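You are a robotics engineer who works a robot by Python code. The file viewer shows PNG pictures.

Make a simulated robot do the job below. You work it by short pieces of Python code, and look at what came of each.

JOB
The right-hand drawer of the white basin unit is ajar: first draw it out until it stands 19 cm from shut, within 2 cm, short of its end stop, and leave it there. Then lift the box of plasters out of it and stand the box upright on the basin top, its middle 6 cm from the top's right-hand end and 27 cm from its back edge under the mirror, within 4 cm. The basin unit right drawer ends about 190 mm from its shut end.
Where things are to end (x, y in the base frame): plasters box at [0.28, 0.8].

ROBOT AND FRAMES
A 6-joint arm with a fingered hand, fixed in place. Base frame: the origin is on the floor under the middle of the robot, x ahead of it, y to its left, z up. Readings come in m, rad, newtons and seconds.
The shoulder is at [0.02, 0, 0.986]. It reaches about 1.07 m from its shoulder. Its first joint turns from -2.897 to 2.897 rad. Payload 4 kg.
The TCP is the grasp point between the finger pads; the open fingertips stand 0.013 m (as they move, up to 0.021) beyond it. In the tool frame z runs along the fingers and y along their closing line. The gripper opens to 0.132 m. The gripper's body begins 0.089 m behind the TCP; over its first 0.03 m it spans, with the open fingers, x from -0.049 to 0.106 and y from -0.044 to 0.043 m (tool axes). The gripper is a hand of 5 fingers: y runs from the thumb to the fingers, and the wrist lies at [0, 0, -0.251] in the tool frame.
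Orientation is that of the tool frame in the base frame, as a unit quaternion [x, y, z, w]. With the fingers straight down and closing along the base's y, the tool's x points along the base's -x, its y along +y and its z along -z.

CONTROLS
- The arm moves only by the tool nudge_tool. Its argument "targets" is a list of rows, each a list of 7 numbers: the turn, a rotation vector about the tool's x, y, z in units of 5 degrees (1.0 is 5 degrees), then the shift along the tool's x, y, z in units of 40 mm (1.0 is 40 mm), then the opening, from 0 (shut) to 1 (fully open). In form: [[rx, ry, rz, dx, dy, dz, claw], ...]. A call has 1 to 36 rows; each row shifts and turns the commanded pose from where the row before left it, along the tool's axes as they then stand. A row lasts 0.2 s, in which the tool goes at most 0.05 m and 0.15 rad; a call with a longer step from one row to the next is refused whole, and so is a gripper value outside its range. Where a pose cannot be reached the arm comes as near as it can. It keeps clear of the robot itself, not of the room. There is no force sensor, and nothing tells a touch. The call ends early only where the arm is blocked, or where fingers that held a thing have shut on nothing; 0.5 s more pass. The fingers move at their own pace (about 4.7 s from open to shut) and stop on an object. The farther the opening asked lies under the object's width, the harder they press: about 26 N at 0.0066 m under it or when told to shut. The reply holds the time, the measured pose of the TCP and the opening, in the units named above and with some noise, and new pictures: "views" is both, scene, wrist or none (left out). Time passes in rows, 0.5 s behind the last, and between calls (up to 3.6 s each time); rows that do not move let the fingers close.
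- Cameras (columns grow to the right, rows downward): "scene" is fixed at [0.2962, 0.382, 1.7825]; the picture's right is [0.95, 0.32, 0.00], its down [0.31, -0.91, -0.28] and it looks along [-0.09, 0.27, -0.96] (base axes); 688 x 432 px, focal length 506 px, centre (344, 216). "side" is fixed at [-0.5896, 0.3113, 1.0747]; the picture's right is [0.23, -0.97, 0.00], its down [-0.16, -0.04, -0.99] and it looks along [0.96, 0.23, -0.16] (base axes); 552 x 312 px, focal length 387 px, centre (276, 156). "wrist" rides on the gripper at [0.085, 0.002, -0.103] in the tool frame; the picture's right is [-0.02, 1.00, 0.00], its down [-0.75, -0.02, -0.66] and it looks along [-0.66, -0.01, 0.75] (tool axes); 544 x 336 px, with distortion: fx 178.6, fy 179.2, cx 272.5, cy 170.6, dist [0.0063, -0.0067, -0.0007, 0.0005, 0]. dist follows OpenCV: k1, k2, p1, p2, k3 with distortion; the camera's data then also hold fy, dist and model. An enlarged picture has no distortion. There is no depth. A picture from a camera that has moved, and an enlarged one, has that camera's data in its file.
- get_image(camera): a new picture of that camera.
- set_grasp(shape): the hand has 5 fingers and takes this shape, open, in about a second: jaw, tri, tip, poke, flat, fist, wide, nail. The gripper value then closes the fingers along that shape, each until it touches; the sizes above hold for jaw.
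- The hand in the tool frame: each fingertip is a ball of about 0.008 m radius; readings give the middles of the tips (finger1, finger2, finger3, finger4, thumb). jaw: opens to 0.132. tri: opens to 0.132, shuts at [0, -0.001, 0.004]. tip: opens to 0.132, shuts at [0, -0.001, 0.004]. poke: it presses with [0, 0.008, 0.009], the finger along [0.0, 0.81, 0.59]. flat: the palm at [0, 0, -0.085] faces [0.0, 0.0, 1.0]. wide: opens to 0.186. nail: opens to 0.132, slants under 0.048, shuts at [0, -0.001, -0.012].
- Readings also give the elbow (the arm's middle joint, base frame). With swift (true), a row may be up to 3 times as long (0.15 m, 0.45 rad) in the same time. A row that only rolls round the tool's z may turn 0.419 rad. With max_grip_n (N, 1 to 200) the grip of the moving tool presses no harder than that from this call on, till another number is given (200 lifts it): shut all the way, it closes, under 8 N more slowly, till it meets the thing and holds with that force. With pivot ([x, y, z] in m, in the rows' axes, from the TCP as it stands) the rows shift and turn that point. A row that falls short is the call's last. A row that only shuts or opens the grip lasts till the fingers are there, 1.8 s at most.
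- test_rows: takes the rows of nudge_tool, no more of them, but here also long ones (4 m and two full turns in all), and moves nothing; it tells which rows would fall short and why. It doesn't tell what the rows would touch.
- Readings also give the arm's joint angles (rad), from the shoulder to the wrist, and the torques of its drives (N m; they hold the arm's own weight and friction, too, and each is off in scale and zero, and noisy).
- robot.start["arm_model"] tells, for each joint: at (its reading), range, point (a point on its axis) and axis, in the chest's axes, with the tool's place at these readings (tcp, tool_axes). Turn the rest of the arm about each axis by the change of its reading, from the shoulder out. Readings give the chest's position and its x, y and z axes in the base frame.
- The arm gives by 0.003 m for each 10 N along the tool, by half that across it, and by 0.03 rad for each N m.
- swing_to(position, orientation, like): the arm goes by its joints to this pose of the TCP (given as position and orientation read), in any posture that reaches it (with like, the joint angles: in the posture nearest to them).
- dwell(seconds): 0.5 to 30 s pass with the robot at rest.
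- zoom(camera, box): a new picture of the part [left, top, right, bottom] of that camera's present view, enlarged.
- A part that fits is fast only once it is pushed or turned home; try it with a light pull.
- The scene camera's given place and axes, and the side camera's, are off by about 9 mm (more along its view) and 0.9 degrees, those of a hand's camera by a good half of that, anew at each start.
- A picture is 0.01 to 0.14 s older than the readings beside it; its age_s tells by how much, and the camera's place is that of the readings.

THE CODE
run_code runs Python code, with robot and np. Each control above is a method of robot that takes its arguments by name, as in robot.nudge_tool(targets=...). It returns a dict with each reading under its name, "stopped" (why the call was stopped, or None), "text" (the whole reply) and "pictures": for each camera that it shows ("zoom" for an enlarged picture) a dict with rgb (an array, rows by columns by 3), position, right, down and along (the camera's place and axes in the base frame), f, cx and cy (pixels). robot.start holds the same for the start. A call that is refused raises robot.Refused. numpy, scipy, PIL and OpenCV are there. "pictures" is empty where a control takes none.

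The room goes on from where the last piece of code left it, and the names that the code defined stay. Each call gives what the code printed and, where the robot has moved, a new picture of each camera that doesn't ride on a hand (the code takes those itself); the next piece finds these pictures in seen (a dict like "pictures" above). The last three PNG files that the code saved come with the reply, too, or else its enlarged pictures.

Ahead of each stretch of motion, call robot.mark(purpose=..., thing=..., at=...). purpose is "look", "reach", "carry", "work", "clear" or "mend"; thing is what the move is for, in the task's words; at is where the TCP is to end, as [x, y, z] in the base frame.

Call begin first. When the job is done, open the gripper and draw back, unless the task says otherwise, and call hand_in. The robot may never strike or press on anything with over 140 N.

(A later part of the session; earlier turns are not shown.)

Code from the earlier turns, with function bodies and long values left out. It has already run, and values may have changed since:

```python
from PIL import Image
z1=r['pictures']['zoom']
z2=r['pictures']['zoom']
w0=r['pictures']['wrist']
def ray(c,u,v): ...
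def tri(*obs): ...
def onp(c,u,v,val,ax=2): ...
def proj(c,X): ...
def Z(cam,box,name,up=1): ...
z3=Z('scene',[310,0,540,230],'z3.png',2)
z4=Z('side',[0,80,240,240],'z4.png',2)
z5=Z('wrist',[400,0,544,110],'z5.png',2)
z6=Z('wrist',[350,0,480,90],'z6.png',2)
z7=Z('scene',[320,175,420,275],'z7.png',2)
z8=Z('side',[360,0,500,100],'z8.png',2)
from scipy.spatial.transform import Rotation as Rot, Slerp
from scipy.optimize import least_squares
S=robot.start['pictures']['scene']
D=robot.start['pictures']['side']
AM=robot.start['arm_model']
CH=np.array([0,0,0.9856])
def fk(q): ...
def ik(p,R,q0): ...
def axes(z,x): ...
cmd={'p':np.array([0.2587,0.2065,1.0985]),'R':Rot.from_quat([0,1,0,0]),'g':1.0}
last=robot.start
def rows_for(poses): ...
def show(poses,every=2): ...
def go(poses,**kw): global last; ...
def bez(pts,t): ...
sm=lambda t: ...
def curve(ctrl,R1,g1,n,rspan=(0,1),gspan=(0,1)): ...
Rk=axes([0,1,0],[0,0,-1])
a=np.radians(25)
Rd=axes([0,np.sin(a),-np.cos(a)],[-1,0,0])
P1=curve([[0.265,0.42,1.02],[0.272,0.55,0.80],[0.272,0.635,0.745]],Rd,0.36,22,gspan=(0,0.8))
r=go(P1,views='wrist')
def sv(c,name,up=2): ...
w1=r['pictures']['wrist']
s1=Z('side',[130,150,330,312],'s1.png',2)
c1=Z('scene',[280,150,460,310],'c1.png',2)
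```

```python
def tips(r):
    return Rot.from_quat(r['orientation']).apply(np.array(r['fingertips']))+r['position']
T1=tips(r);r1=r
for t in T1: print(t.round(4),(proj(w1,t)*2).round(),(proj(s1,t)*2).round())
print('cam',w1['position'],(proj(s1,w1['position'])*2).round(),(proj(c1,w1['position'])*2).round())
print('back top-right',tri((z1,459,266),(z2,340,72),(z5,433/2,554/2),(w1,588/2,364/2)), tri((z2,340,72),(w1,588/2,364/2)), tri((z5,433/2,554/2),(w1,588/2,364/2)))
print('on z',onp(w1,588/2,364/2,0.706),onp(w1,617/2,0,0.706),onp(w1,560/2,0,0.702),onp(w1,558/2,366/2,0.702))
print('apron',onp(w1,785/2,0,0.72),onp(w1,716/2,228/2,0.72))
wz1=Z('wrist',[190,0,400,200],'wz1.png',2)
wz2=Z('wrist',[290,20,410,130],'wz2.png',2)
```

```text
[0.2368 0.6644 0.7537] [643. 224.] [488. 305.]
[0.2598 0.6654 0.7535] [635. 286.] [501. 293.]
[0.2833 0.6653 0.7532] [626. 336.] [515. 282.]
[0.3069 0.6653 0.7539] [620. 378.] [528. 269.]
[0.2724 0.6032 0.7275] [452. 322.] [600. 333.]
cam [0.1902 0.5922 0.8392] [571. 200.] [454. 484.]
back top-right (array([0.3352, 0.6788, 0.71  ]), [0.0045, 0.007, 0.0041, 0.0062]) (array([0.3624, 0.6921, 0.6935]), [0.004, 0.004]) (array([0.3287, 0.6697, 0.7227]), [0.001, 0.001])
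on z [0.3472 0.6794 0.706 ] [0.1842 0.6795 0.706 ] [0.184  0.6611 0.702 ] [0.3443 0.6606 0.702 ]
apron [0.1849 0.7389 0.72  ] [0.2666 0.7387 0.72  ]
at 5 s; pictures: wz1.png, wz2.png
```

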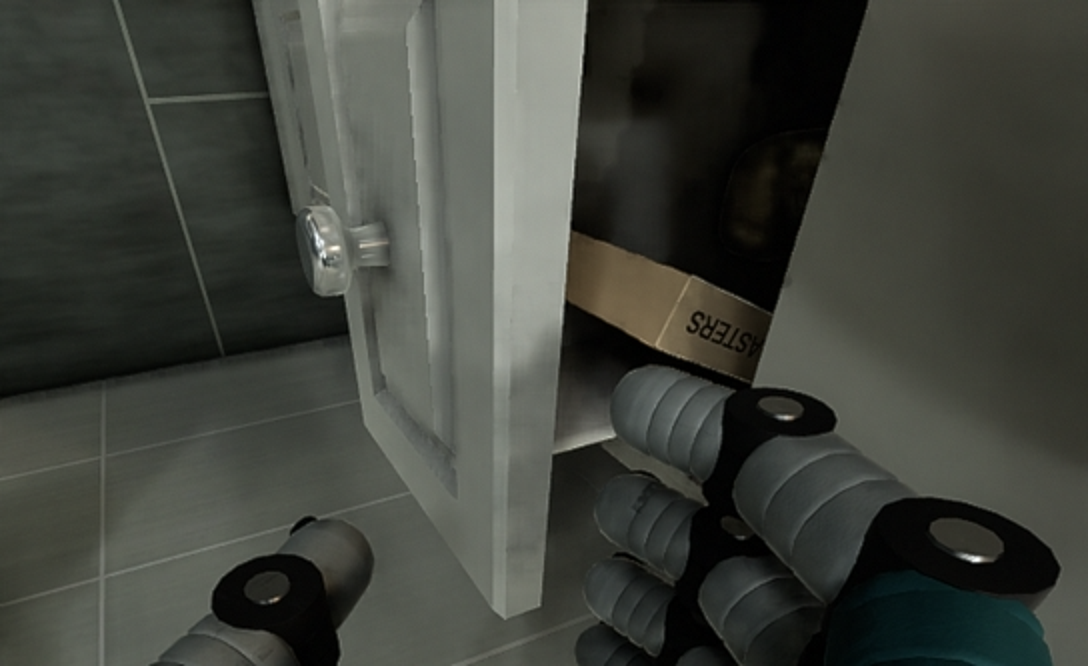

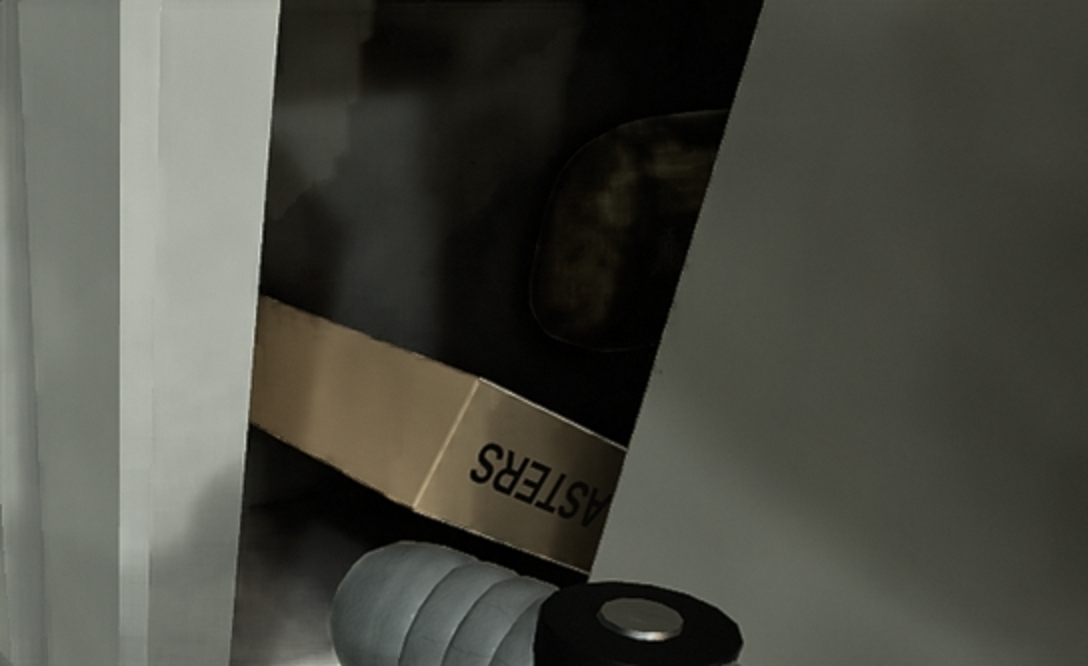

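```python
def kind(c):
    p=np.array(c['position'])
    return 0 if np.allclose(p,S['position']) else 1 if np.allclose(p,D['position']) else 2
CAL=np.zeros((3,6))
def cor(c,cal=None):
    e=(CAL if cal is None else cal)[kind(c)];M=np.c_[c['right'],c['down'],c['along']]
    M2=M@Rot.from_rotvec(e[3:]).as_matrix();o=dict(c);o['position']=np.array(c['position'])+M@e[:3]
    o['right'],o['down'],o['along']=M2.T;return o
h=lambda c,u,v:(c,u/2,v/2)
T0=tips(robot.start)
known=[(T1[i],h(w1,*uv)) for i,uv in enumerate([(653,243),(641,303),(632,353),(624,391),(463,334)])]
known+=[(T1[i],h(s1,*uv)) for i,uv in enumerate([(471,307),(489,294),(503,283),(516,272),(581,338)])]
known+=[(T0[0],h(z8,268,528)),(T0[0],(w0,397,120)),(T0[4],(w0,174,169))]
feats={
'knob':[(z1,294,301),(z2,346,220),h(z5,346,274),h(z6,698,300),h(wz1,309,250)],
'btr':[(z1,459,266),(z2,340,72),h(z5,433,554),h(wz1,541,605),h(z7,988,564)],
'ftr':[(z2,358,78),h(z5,394,547),h(wz1,493,607),h(z7,970,618)],
'fbr':[h(z7,914,736),(z2,360,238),h(z5,211,468),h(wz1,364,424)],
'btl':[h(z7,243,317),(z2,240,167)],
'recBR':[h(z6,597,491),h(z7,818,690),h(wz1,375,397)],
'recTR':[h(z6,757,547),h(z7,843,613),h(wz1,457,499),(z2,347,122)],
'apron':[h(z7,1076,320),h(z5,582,557)],
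'boxFL':[h(z7,742,234),h(z5,667,312),h(wz2,480,378)],
'boxFR':[h(z7,809,293),h(z5,606,372),h(wz2,414,507)],
'plinth':[h(z6,210,366),h(z7,850,826),h(wz1,293,212)],
'doorBR':[h(z6,264,383),h(z7,862,782)],
'doorrec':[h(z6,297,339),h(z7,795,745)],
'tubeL':[h(z3,736,25),h(z4,352,70)],'tubeR':[h(z3,836,52),h(z4,400,70)],
'tubebase':[h(z3,726,245),h(z4,392,314)],
}
def BA():
    global CAL,PT
    names=list(feats);X0=np.array([tri(*feats[n])[0] for n in names])
    def res(x):
        cal=x[:18].reshape(3,6);X=x[18:].reshape(-1,3);out=[]
        sig=np.array([[.006,.006,.012,.009,.009,.009]]*2+[[.0035,.0035,.006,.005,.005,.005]])
        out+=list((cal/sig).ravel())
        def add(P,o,s0):
            c,u,v=o;p,d=ray(cor(c,cal),u,v);w=P-p;L=np.linalg.norm(w)
            out.extend(np.cross(d,w)/np.hypot(s0,L*(0.0025 if kind(c)==2 else 0.0008)))
        for P,o in known: add(P,o,0.0015)
        for n,P in zip(names,X):
            for o in feats[n]: add(P,o,0.0008)
        return np.array(out)
    s=least_squares(res,np.r_[CAL.ravel(),X0.ravel()]);CAL=s.x[:18].reshape(3,6);PT=dict(zip(names,s.x[18:].reshape(-1,3)))
    print('cost',2*s.cost,len(s.fun));print(CAL.round(4))
    for n in names: print(n,PT[n].round(4),tri(*[(cor(c),u,v) for c,u,v in feats[n]])[1])
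BA()
```

```text
cost 34.82048013532801 201
[[ 0.0016  0.0017  0.0039 -0.     -0.0054 -0.0045]
 [ 0.0012  0.0005  0.005   0.0018  0.0065 -0.0057]
 [-0.0017 -0.0064  0.0021 -0.0063 -0.0061  0.0023]]
knob [0.2339 0.632  0.6268] [0.001, 0.0005, 0.0004, 0.0007, 0.0003]
btr [0.3329 0.6725 0.7096] [0.0006, 0.0012, 0.0008, 0.0004, 0.001]
ftr [0.3326 0.6574 0.7046] [0.0005, 0.0008, 0.0007, 0.0009]
fbr [0.3325 0.6572 0.5577] [0.0007, 0.0001, 0.0006, 0.0011]
btl [0.1343 0.6711 0.7113] [0.0002, 0.0002]
recBR [0.303  0.6549 0.5904] [0.0008, 0.0005, 0.001]
recTR [0.3028 0.6561 0.6782] [0.0007, 0.0006, 0.0006, 0.0007]
apron [0.3352 0.7384 0.7149] [0.0002, 0.0002]
boxFL [0.2463 0.7465 0.6721] [0.0004, 0.0005, 0.0006]
boxFR [0.2681 0.7366 0.6721] [0.0004, 0.0001, 0.0004]
plinth [0.3347 0.7384 0.0073] [0.0007, 0.0008, 0.0012]
doorBR [0.3321 0.7352 0.1106] [0.0001, 0.0001]
doorrec [0.3031 0.7345 0.1393] [0.0001, 0.0001]
tubeL [0.2553 0.9817 1.0606] [0.0001, 0.0001]
tubeR [0.3016 0.9821 1.0604] [0.0003, 0.0003]
tubebase [0.2787 0.9822 0.8991] [0.0003, 0.0003]
at 5 s; pictures: none, as the robot has not moved
```

```python
G=np.array([0.268,0.664,0.688])
robot.mark(purpose='reach',thing='right-hand drawer of the basin unit',at=G.tolist())
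P=curve([[0.27,0.66,0.72],G],Rd,0.36,7)
P+=[(G,Rd,0.1)]
r=go(P,views='wrist',max_grip_n=20);r2=r
print(tips(r).round(4))
w2=r['pictures']['wrist'];sv(w2,'w2.png')
s2=Z('side',[130,150,330,312],'s2.png',2)
```

```text
t: 8.1
position: [0.2669, 0.6626, 0.6878]
orientation: [0.001, 0.977, 0.214, -0.001]
gripper_width: 0.0167
shape: jaw
fingertips: [[0.0352, 0.0138, 0.0052], [0.0117, 0.0134, 0.0049], [-0.012, 0.0149, 0.0046], [-0.0347, 0.0143, 0.0048], [-0.0009, -0.0176, 0.0021]]
joint angles: [-1.129, 0.977, 0.0, 1.646, -0.182, 0.12, -0.38]
joint torques: [-1.17, -39.45, 0.23, -6.32, -0.76, -1.3, 0.07]
elbow: [0.1913, 0.3639, 1.2059]
joints allow a turn about the tool's z of: [3.316, -2.618]
chest position: [-0.0005, -0.0006, 0.9856]
chest axes: [[1.0, 0.0, 0.0], [0.0, 1.0, 0.0], [0.0, 0.0, 1.0]]
stopped None err [-0.0011 -0.0014 -0.0002] [-0.0051  0.0024 -0.0015]
[[0.2317 0.6774 0.6889]
 [0.2552 0.6768 0.689 ]
 [0.2789 0.678  0.6898]
 [0.3016 0.6775 0.6893]
 [0.2678 0.6475 0.6785]]
at 8 s; pictures: scene, side, w2.png, s2.png
```

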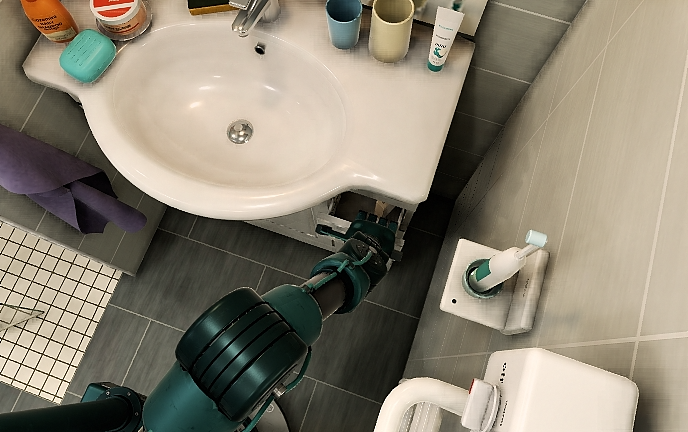

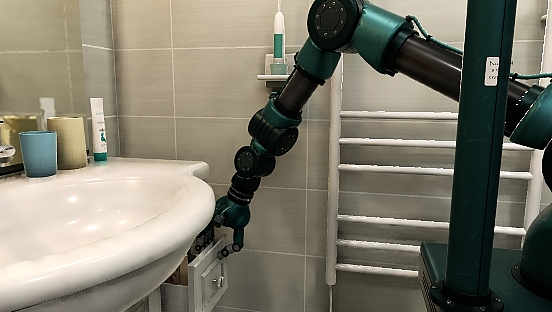

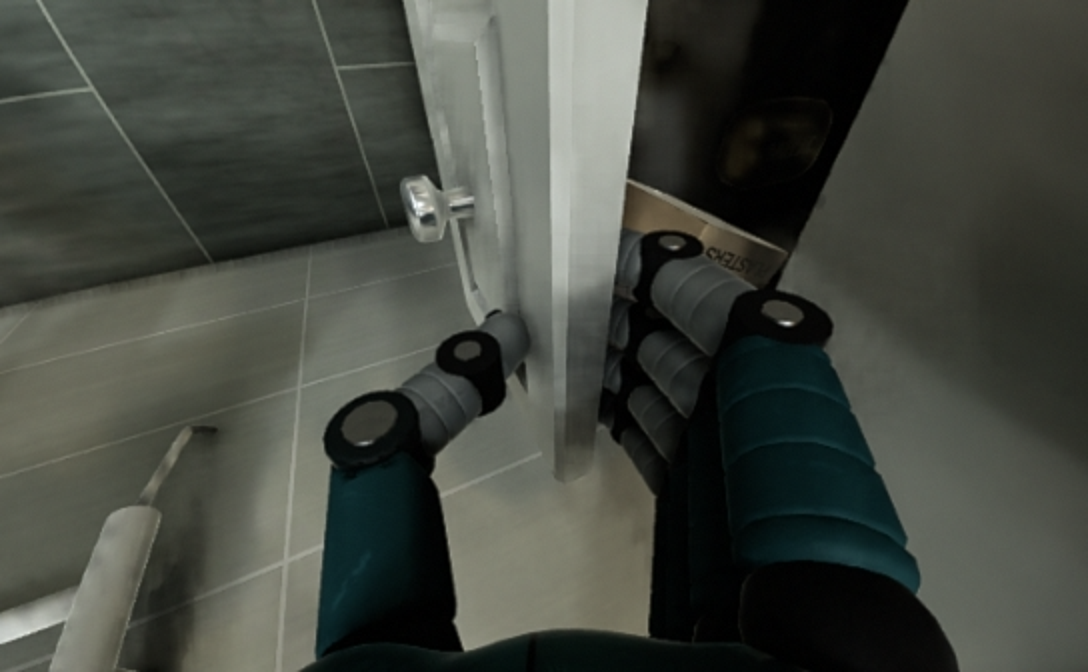

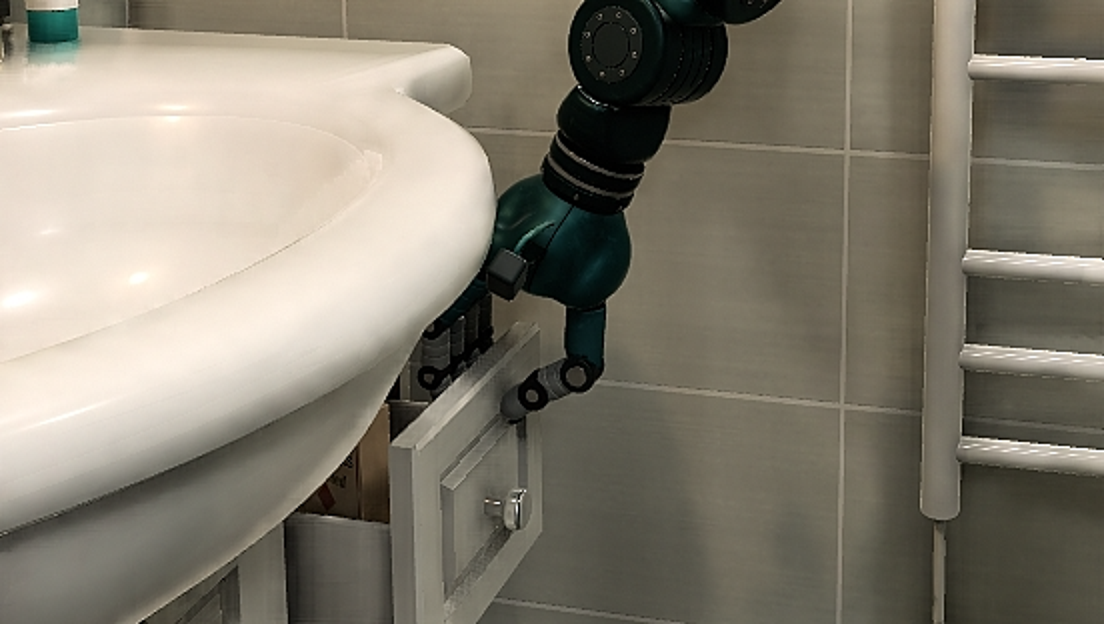

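```python
G2=G+[0,-0.112,0]
robot.mark(purpose='work',thing='right-hand drawer of the basin unit',at=G2.tolist())
P=curve([G2],Rd,0.1,14)
r=go(P,views='wrist');r3=r
print(tips(r).round(4))
w3=r['pictures']['wrist'];sv(w3,'w3.png')
s3=Z('side',[140,190,320,312],'s3.png',2)
c3=Z('scene',[290,170,440,310],'c3.png',2)
```

```text
t: 11.2
position: [0.2678, 0.5531, 0.6876]
orientation: [0.001, 0.976, 0.216, -0.002]
gripper_width: 0.0166
shape: jaw
fingertips: [[0.0355, 0.0149, 0.0049], [0.0121, 0.0156, 0.0054], [-0.0117, 0.0149, 0.0046], [-0.035, 0.0159, 0.0048], [-0.0004, -0.0167, 0.0023]]
joint angles: [-1.03, 0.874, 0.0, 1.99, -0.222, -0.098, -0.52]
joint torques: [1.52, -31.06, 0.24, -2.46, 0.74, -0.28, 0.03]
elbow: [0.2145, 0.3216, 1.2457]
joints allow a turn about the tool's z of: [3.491, -2.443]
chest position: [-0.0005, -0.0006, 0.9856]
chest axes: [[1.0, 0.0, 0.0001], [0.0, 1.0, 0.0], [-0.0001, 0.0, 1.0]]
stopped None err [-0.0002  0.0011 -0.0004] [-0.0007  0.0043 -0.0011]
[[0.2323 0.5687 0.6896]
 [0.2557 0.5695 0.6893]
 [0.2795 0.5685 0.6897]
 [0.3028 0.5695 0.6898]
 [0.2681 0.5389 0.6785]]
at 11 s; pictures: scene, side, w3.png, s3.png, c3.png
```

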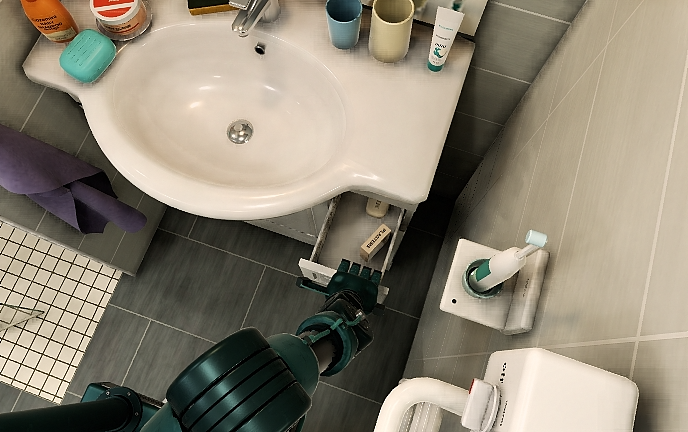

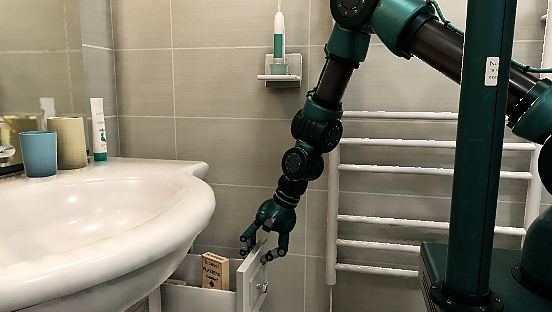

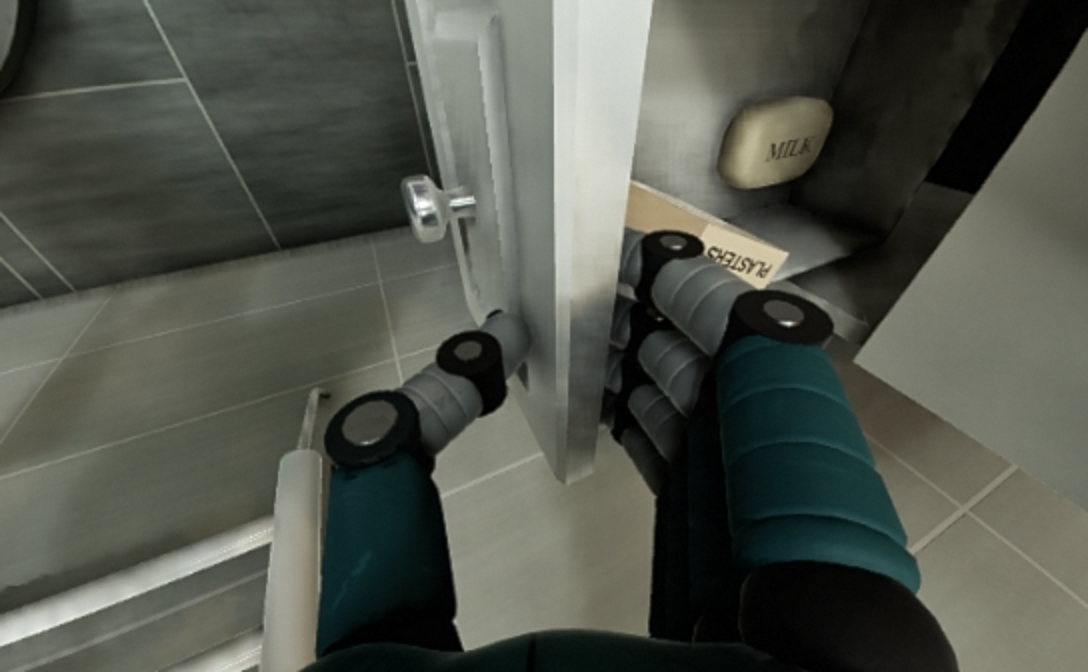

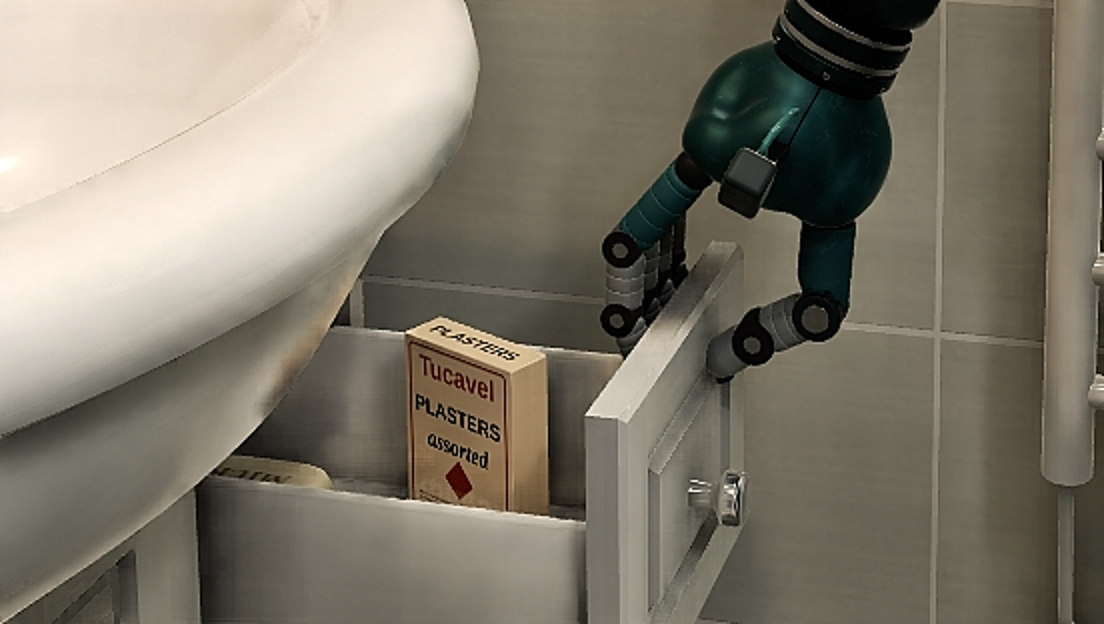

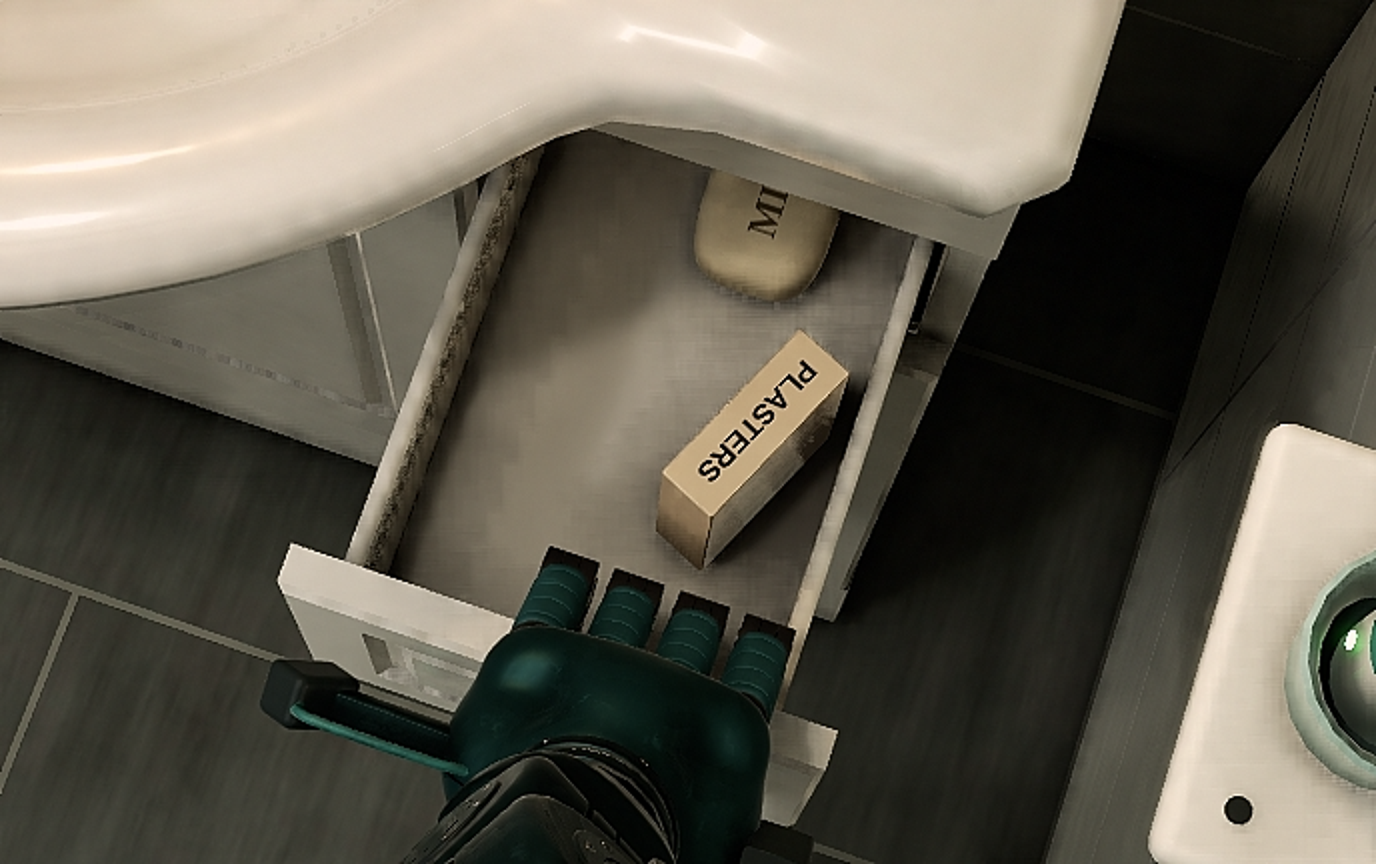

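```python
feats.update({
'btl2':[h(c3,290,544),h(s3,586,413)],
'bFL':[h(c3,662,470),h(s3,512,374)],
'bFR':[h(c3,711,515),h(s3,547,353)],
'bBL':[h(c3,802,330),h(s3,404,335),h(w3,788,253)],
'bBR':[h(c3,849,374),h(s3,441,316)],
'knob2':[h(s3,738,499),h(w3,413,210)],
'btr2':[h(s3,712,241),h(w3,593,474)],
})
feats['apron'].append(h(w3,854,360))
BA()
C=lambda c,u,v,val,ax=2:onp(cor(c),u/2,v/2,val,ax)
print('box bottom',C(c3,704,569,PT['bFR'][1],1))
for z in (0.64,0.65,0.66): print('wallR',z,C(c3,918,238,z),C(c3,808,580,z),C(s3,600,355,z),C(s3,340,328,z))
print('top edge',[C(c3,u,v,0.875) for u,v in [(1070,182),(985,216),(850,172),(715,132),(610,123),(500,165),(380,220)]])
print('top corner',C(z4,795,317,0.335,0),C(z4,815,345,0.32,0),C(z4,795,388,0.32,0),C(z4,600,308,0.335,0),C(z4,470,301,0.335,0))
print('back corner',C(z3,876,163,0.895),C(z3,810,133,0.897),C(z3,650,85,0.897),'right',C(z3,760,545,0.885),C(z3,730,640,0.885))
```

```text
cost 37.742837945424284 249
[[ 0.0017  0.0016  0.0038 -0.0001 -0.0055 -0.0053]
 [ 0.0019  0.0006  0.0046  0.002   0.0059 -0.0062]
 [-0.0016 -0.0065  0.0023 -0.0064 -0.006   0.0023]]
knob [0.234  0.6321 0.6266] [0.0011, 0.0007, 0.0005, 0.0007, 0.0004]
btr [0.333  0.6727 0.7095] [0.0005, 0.001, 0.0007, 0.0004, 0.0008]
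ftr [0.3327 0.6576 0.7045] [0.0006, 0.0008, 0.0006, 0.001]
fbr [0.3327 0.6574 0.5576] [0.0008, 0.0002, 0.0005, 0.001]
btl [0.1345 0.6711 0.7111] [0.0004, 0.0004]
recBR [0.3031 0.6552 0.5902] [0.0009, 0.0005, 0.0011]
recTR [0.3029 0.6562 0.6781] [0.0006, 0.0004, 0.0006, 0.0007]
apron [0.3352 0.7396 0.7131] [0.0004, 0.0004, 0.0004]
boxFL [0.2464 0.7467 0.6719] [0.0004, 0.0005, 0.0007]
boxFR [0.2682 0.7369 0.6719] [0.0004, 0.0002, 0.0004]
plinth [0.3349 0.7387 0.0067] [0.0007, 0.0008, 0.0012]
doorBR [0.3323 0.7357 0.1098] [0.0001, 0.0001]
doorrec [0.3033 0.7349 0.1385] [0.0001, 0.0001]
tubeL [0.2551 0.982  1.0606] [0.0, 0.0]
tubeR [0.3014 0.9824 1.0604] [0.0003, 0.0003]
tubebase [0.2786 0.9824 0.899 ] [0.0003, 0.0003]
btl2 [0.1332 0.561  0.7104] [0.0, 0.0]
bFL [0.2453 0.6373 0.6691] [0.0004, 0.0004]
bFR [0.2673 0.6273 0.6711] [0.0001, 0.0001]
bBL [0.2772 0.7055 0.6681] [0.0005, 0.0005, 0.0004]
bBR [0.2985 0.6947 0.6699] [0.0006, 0.0006]
knob2 [0.2329 0.5224 0.6269] [0.0006, 0.0006]
btr2 [0.3427 0.5656 0.7053] [0.0002, 0.0002]
box bottom [0.2689 0.6273 0.574 ]
wallR 0.64 [0.3074 0.7623 0.64  ] [0.3081 0.6225 0.64  ] [0.3376 0.6244 0.64  ] [0.3361 0.7698 0.64  ]
wallR 0.65 [0.3073 0.7589 0.65  ] [0.308  0.6203 0.65  ] [0.3163 0.6172 0.65  ] [0.3149 0.7592 0.65  ]
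wallR 0.66 [0.3072 0.7556 0.66  ] [0.3079 0.6182 0.66  ] [0.295 0.61  0.66 ] [0.2936 0.7486 0.66  ]
top edge [array([0.3439, 0.7159, 0.875 ]), array([0.3226, 0.6971, 0.875 ]), array([0.2796, 0.6972, 0.875 ]), array([0.2367, 0.6961, 0.875 ]), array([0.2054, 0.6884, 0.875 ]), array([0.178 , 0.6646, 0.875 ]), array([0.1494, 0.6362, 0.875 ])]
top corner [0.335  0.7182 0.9   ] [0.32   0.698  0.8849] [0.32   0.7127 0.8553] [0.335  0.8619 0.8996] [0.335 0.963 0.9  ]
back corner [0.3409 1.0596 0.895 ] [0.3023 1.0648 0.897 ] [0.2117 1.0661 0.897 ] right [0.3436 0.8286 0.885 ] [0.3435 0.7736 0.885 ]
at 11 s; pictures: none, as the robot has not moved
```

```python
c4=Z('scene',[290,255,400,355],'c4.png',2)
s4=Z('side',[230,130,350,270],'s4.png',2)
def tool(r,X): return Rot.from_quat(r['orientation']).inv().apply(np.array(X)-r['position']).round(4)
for z in (0.84,0.87,0.9,0.93,0.96):
    print(z,[tool(r1,C(c1,u,v,z)) for u,v in [(871,606),(862,660),(822,590)]])
```

```text
0.84 [array([-0.0681,  0.0053, -0.1025]), array([-0.0708, -0.0121, -0.1105]), array([-0.0502,  0.0051, -0.1025])]
0.87 [array([-0.0667,  0.0118, -0.1325]), array([-0.0694, -0.0051, -0.1403]), array([-0.0495,  0.0115, -0.1326])]
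0.9 [array([-0.0654,  0.0181, -0.1627]), array([-0.068 ,  0.0018, -0.1702]), array([-0.0487,  0.018 , -0.1627])]
0.93 [array([-0.064 ,  0.0245, -0.1927]), array([-0.0665,  0.0088, -0.2   ]), array([-0.0479,  0.0244, -0.1928])]
0.96 [array([-0.0627,  0.0309, -0.2228]), array([-0.0651,  0.0158, -0.2298]), array([-0.0472,  0.0308, -0.2229])]
at 11 s; pictures: c4.png, s4.png
```

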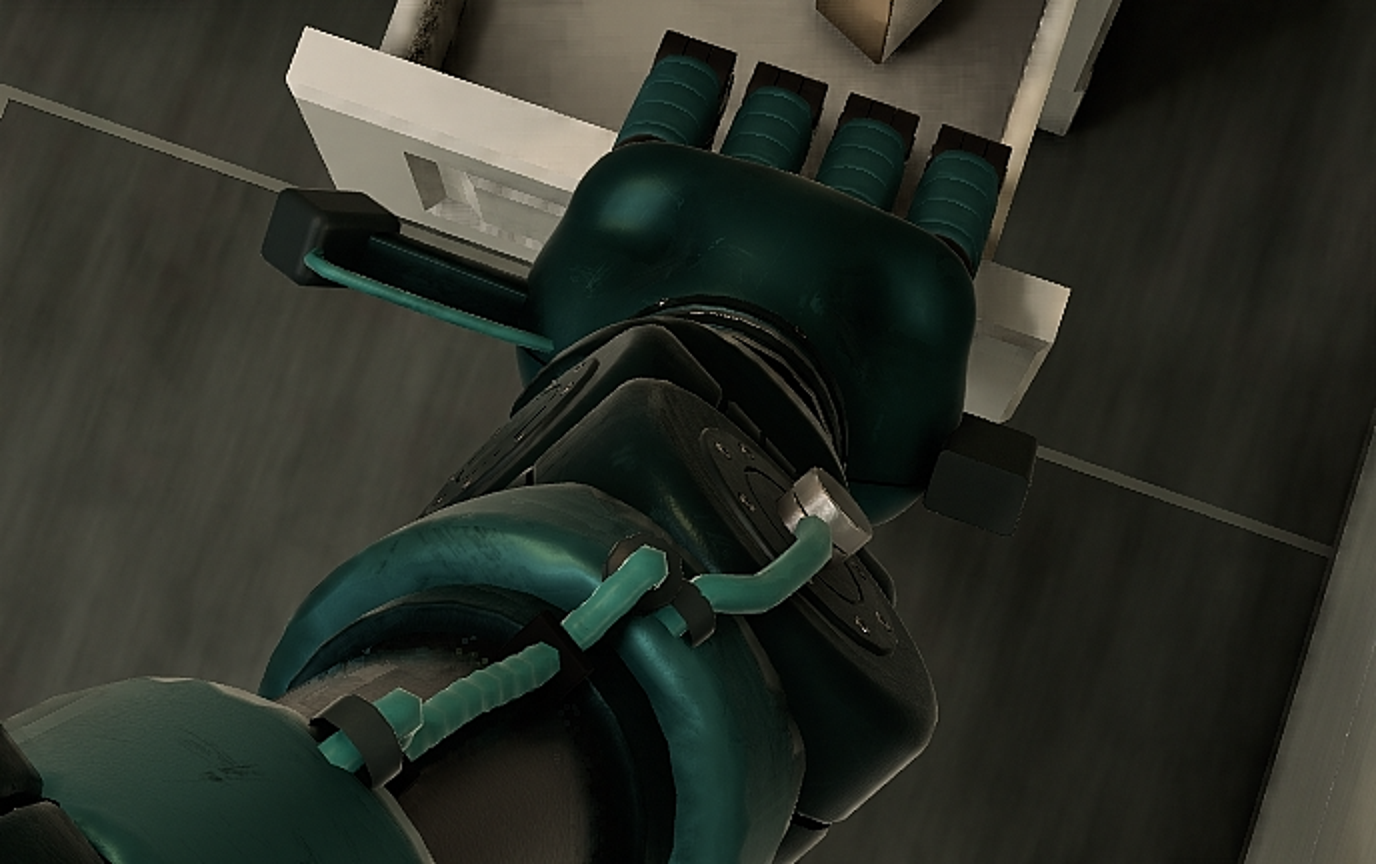

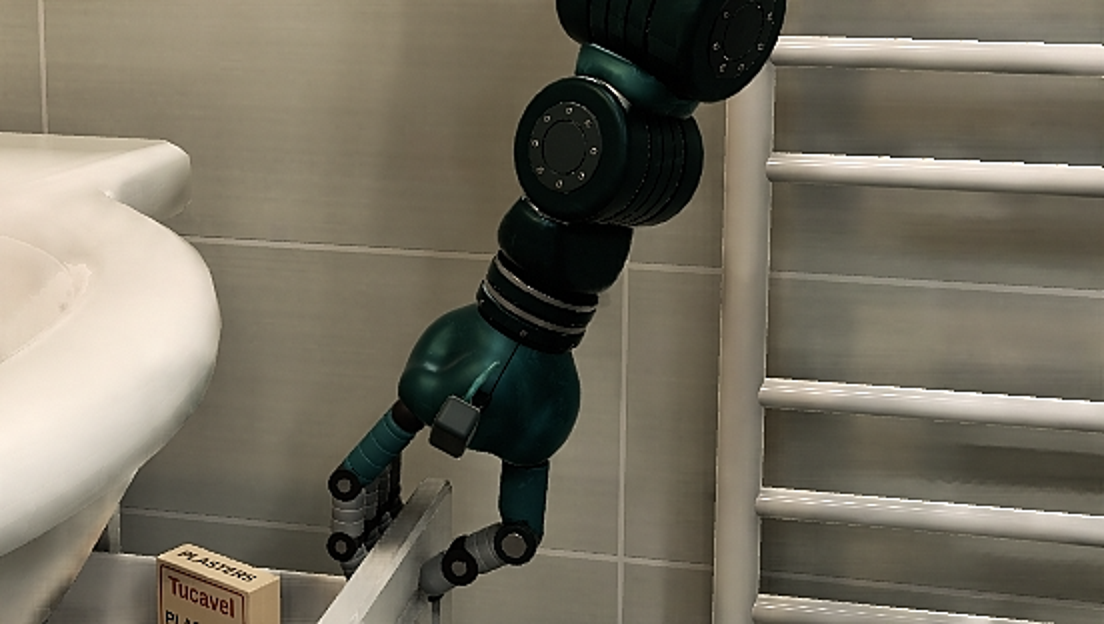

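```python
bc=np.mean([PT[k] for k in('bFL','bFR','bBL','bBR')],0)
u=(PT['bBL']+PT['bBR']-PT['bFL']-PT['bFR']);u[2]=0;u/=np.linalg.norm(u);n=np.array([u[1],-u[0],0]);ez=np.array([0,0,1.])
b=np.radians(12)
Rb=axes(np.sin(b)*u-np.cos(b)*ez,-u)
mid=bc-0.012*u;mid[2]=0.654
GB=mid-Rb.apply([0,-0.001,0.004])
PRE=GB+0.035*ez-0.022*u
print(bc,u,GB,PRE)
g=0.28
def handpts(P,Q):
    return Q.apply(np.array([[0.035,0.027,0.005],[-0.035,0.027,0.005],[0,-0.029,0.003],[0.1,0,-0.089],[-0.069,0.011,-0.14]]))+P
P=curve([G2+[0,0,0.11],PRE+[0,-0.025,0.075],PRE],Rb,g,22,rspan=(0.27,0.97))
P=[(p,q,g) for p,q,_ in P]
for p,q,_ in P: print(p.round(3),handpts(p,q)[:,1:].round(3).tolist())
show(P,7)
print(robot.test_rows(targets=rows_for(P))['text'])
```

```text
[0.27207905 0.66619983 0.66955527] [0.42077146 0.90716667 0.        ] [0.2657727  0.65498016 0.65791259] [0.25651572 0.6350225  0.69291259]
[0.268 0.552 0.69 ] [[0.579, 0.697], [0.579, 0.697], [0.527, 0.675], [0.514, 0.771], [0.503, 0.822]]
[0.268 0.552 0.695] [[0.579, 0.702], [0.579, 0.702], [0.527, 0.68], [0.514, 0.776], [0.503, 0.827]]
[0.268 0.552 0.704] [[0.579, 0.711], [0.579, 0.711], [0.527, 0.689], [0.515, 0.784], [0.503, 0.835]]
[0.268 0.553 0.714] [[0.58, 0.721], [0.58, 0.721], [0.528, 0.699], [0.516, 0.794], [0.504, 0.845]]
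[0.267 0.555 0.724] [[0.581, 0.731], [0.581, 0.731], [0.53, 0.709], [0.517, 0.805], [0.506, 0.856]]
[0.267 0.557 0.735] [[0.584, 0.742], [0.584, 0.742], [0.532, 0.72], [0.52, 0.815], [0.508, 0.866]]
[0.266 0.561 0.744] [[0.587, 0.751], [0.588, 0.751], [0.536, 0.729], [0.522, 0.824], [0.513, 0.876]]
[0.266 0.565 0.752] [[0.59, 0.758], [0.594, 0.759], [0.54, 0.737], [0.523, 0.831], [0.521, 0.885]]
[0.265 0.571 0.757] [[0.594, 0.762], [0.601, 0.765], [0.546, 0.743], [0.524, 0.835], [0.533, 0.893]]
[0.263 0.577 0.76 ] [[0.597, 0.763], [0.61, 0.768], [0.552, 0.746], [0.525, 0.835], [0.547, 0.898]]
[0.262 0.584 0.76 ] [[0.601, 0.761], [0.619, 0.768], [0.559, 0.747], [0.525, 0.833], [0.562, 0.901]]
[0.261 0.591 0.757] [[0.604, 0.757], [0.629, 0.765], [0.567, 0.745], [0.525, 0.829], [0.579, 0.901]]
[0.26  0.599 0.752] [[0.607, 0.75], [0.639, 0.76], [0.576, 0.742], [0.525, 0.822], [0.596, 0.899]]
[0.259 0.606 0.746] [[0.609, 0.741], [0.648, 0.753], [0.584, 0.736], [0.525, 0.814], [0.612, 0.894]]
[0.258 0.613 0.738] [[0.611, 0.731], [0.656, 0.745], [0.592, 0.73], [0.526, 0.804], [0.627, 0.888]]
[0.258 0.619 0.729] [[0.613, 0.721], [0.662, 0.735], [0.6, 0.722], [0.526, 0.795], [0.641, 0.88]]
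[0.257 0.624 0.72 ] [[0.614, 0.71], [0.668, 0.725], [0.607, 0.714], [0.526, 0.786], [0.652, 0.872]]
[0.257 0.628 0.711] [[0.615, 0.701], [0.672, 0.716], [0.613, 0.707], [0.527, 0.777], [0.661, 0.863]]
[0.257 0.631 0.704] [[0.615, 0.693], [0.675, 0.707], [0.618, 0.7], [0.528, 0.77], [0.667, 0.856]]
[0.257 0.633 0.698] [[0.615, 0.686], [0.677, 0.701], [0.621, 0.695], [0.528, 0.764], [0.672, 0.85]]
[0.257 0.635 0.694] [[0.616, 0.682], [0.678, 0.697], [0.623, 0.691], [0.529, 0.761], [0.674, 0.846]]
[0.257 0.635 0.693] [[0.616, 0.681], [0.678, 0.695], [0.623, 0.69], [0.53, 0.759], [0.674, 0.844]]
0 [0.268 0.552 0.69 ] q [-1.03  0.87  0.    1.99 -0.22 -0.1  -0.52] e0.0000 wr [0.27 0.45 0.92] el [0.21 0.32 1.25]
7 [0.266 0.565 0.752] q [-1.05  0.76  0.    1.97 -0.21  0.05 -0.53] e0.0000 wr [0.27 0.46 0.98] el [0.19 0.3  1.29]
14 [0.258 0.613 0.738] q [-1.16  0.84  0.    1.73 -0.09  0.32 -1.1 ] e0.0000 wr [0.25 0.55 0.98] el [0.17 0.34 1.26]
21 [0.257 0.635 0.693] q [-1.22  0.96  0.    1.6   0.02  0.38 -1.49] e0.0000 wr [0.23 0.59 0.94] el [0.15 0.37 1.21]
max step 0.01082275109981159 0.11487805899207389
every row is in reach
fingertips at the last pose, as now bent (base frame): [[0.228, 0.611, 0.681], [0.238, 0.632, 0.685], [0.248, 0.653, 0.69], [0.257, 0.673, 0.695], [0.272, 0.628, 0.691]]
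at 11 s; pictures: scene, side
```

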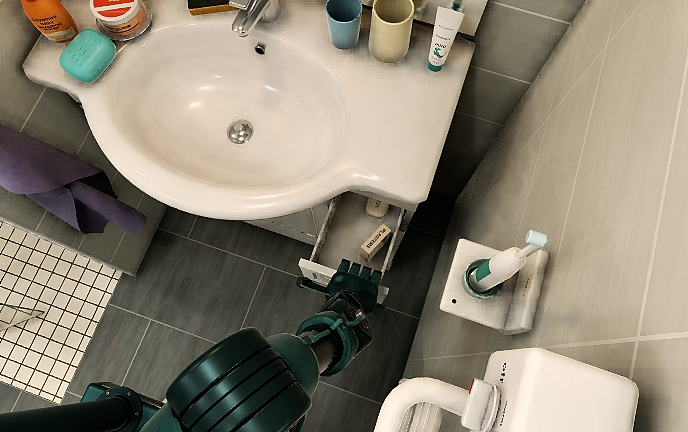

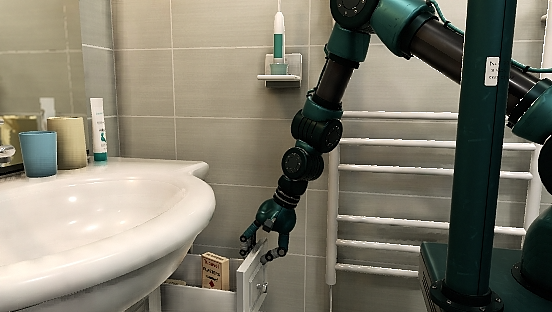

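```python
robot.mark(purpose='clear',thing='right-hand drawer of the basin unit',at=G2.tolist())
r=go([(G2,Rd,g)])
assert r['stopped'] is None and r['gripper_width']>0.03
robot.mark(purpose='reach',thing='box of plasters',at=GB.round(3).tolist())
r=go(P,views='wrist');r5=r
print(tips(r).round(4))
w5=r['pictures']['wrist'];sv(w5,'w5.png')
s5=Z('side',[130,130,330,312],'s5.png',2)
c5=Z('scene',[290,170,440,310],'c5.png',2)
for k in('bFL','bFR','bBL','bBR'): print(k,(proj(cor(w5),PT[k])*2).round())
```

```text
t: 12.6
position: [0.2675, 0.552, 0.6888]
orientation: [0.0, 0.976, 0.216, -0.001]
gripper_width: 0.0358
shape: jaw
fingertips: [[0.0349, 0.0261, 0.006], [0.0118, 0.0268, 0.0064], [-0.0115, 0.0254, 0.0065], [-0.0346, 0.0261, 0.0063], [-0.0001, -0.0286, 0.0023]]
joint angles: [-1.028, 0.874, 0.0, 1.991, -0.222, -0.098, -0.522]
joint torques: [-0.72, -32.45, 0.2, -3.4, -0.56, -0.56, 0.02]
elbow: [0.2148, 0.3202, 1.2469]
joints allow a turn about the tool's z of: [3.491, -2.443]
chest position: [-0.0005, -0.0006, 0.9856]
chest axes: [[1.0, 0.0, 0.0], [0.0, 1.0, 0.0], [0.0, 0.0, 1.0]]
stopped None err [-0.0005  0.      0.0008] [-0.0007  0.002   0.0004]
t: 17.3
position: [0.2545, 0.635, 0.6937]
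orientation: [-0.535, 0.838, 0.057, 0.087]
gripper_width: 0.0356
shape: jaw
fingertips: [[0.0354, 0.0263, 0.0062], [0.0118, 0.0268, 0.0064], [-0.0115, 0.0254, 0.0065], [-0.0346, 0.0261, 0.0063], [-0.0001, -0.0286, 0.0023]]
joint angles: [-1.223, 0.955, 0.0, 1.604, 0.017, 0.375, -1.492]
joint torques: [-1.13, -36.36, 0.04, -4.97, 0.14, -0.38, 0.1]
elbow: [0.1543, 0.3699, 1.2191]
joints allow a turn about the tool's z of: [4.363, -1.396]
chest position: [-0.0005, -0.0006, 0.9856]
chest axes: [[1.0, 0.0, 0.0], [0.0, 1.0, 0.0], [0.0, 0.0, 1.0]]
stopped None err [-0.002  -0.      0.0008] [0.0001 0.0026 0.0001]
[[0.2166 0.6158 0.6804]
 [0.2259 0.637  0.6851]
 [0.2367 0.6571 0.6898]
 [0.2456 0.6779 0.6948]
 [0.2807 0.6235 0.6914]]
bFL [578. 291.]
bFR [518. 296.]
bBL [571. 383.]
bBR [530. 385.]
at 17 s; pictures: scene, side, w5.png, s5.png, c5.png
```

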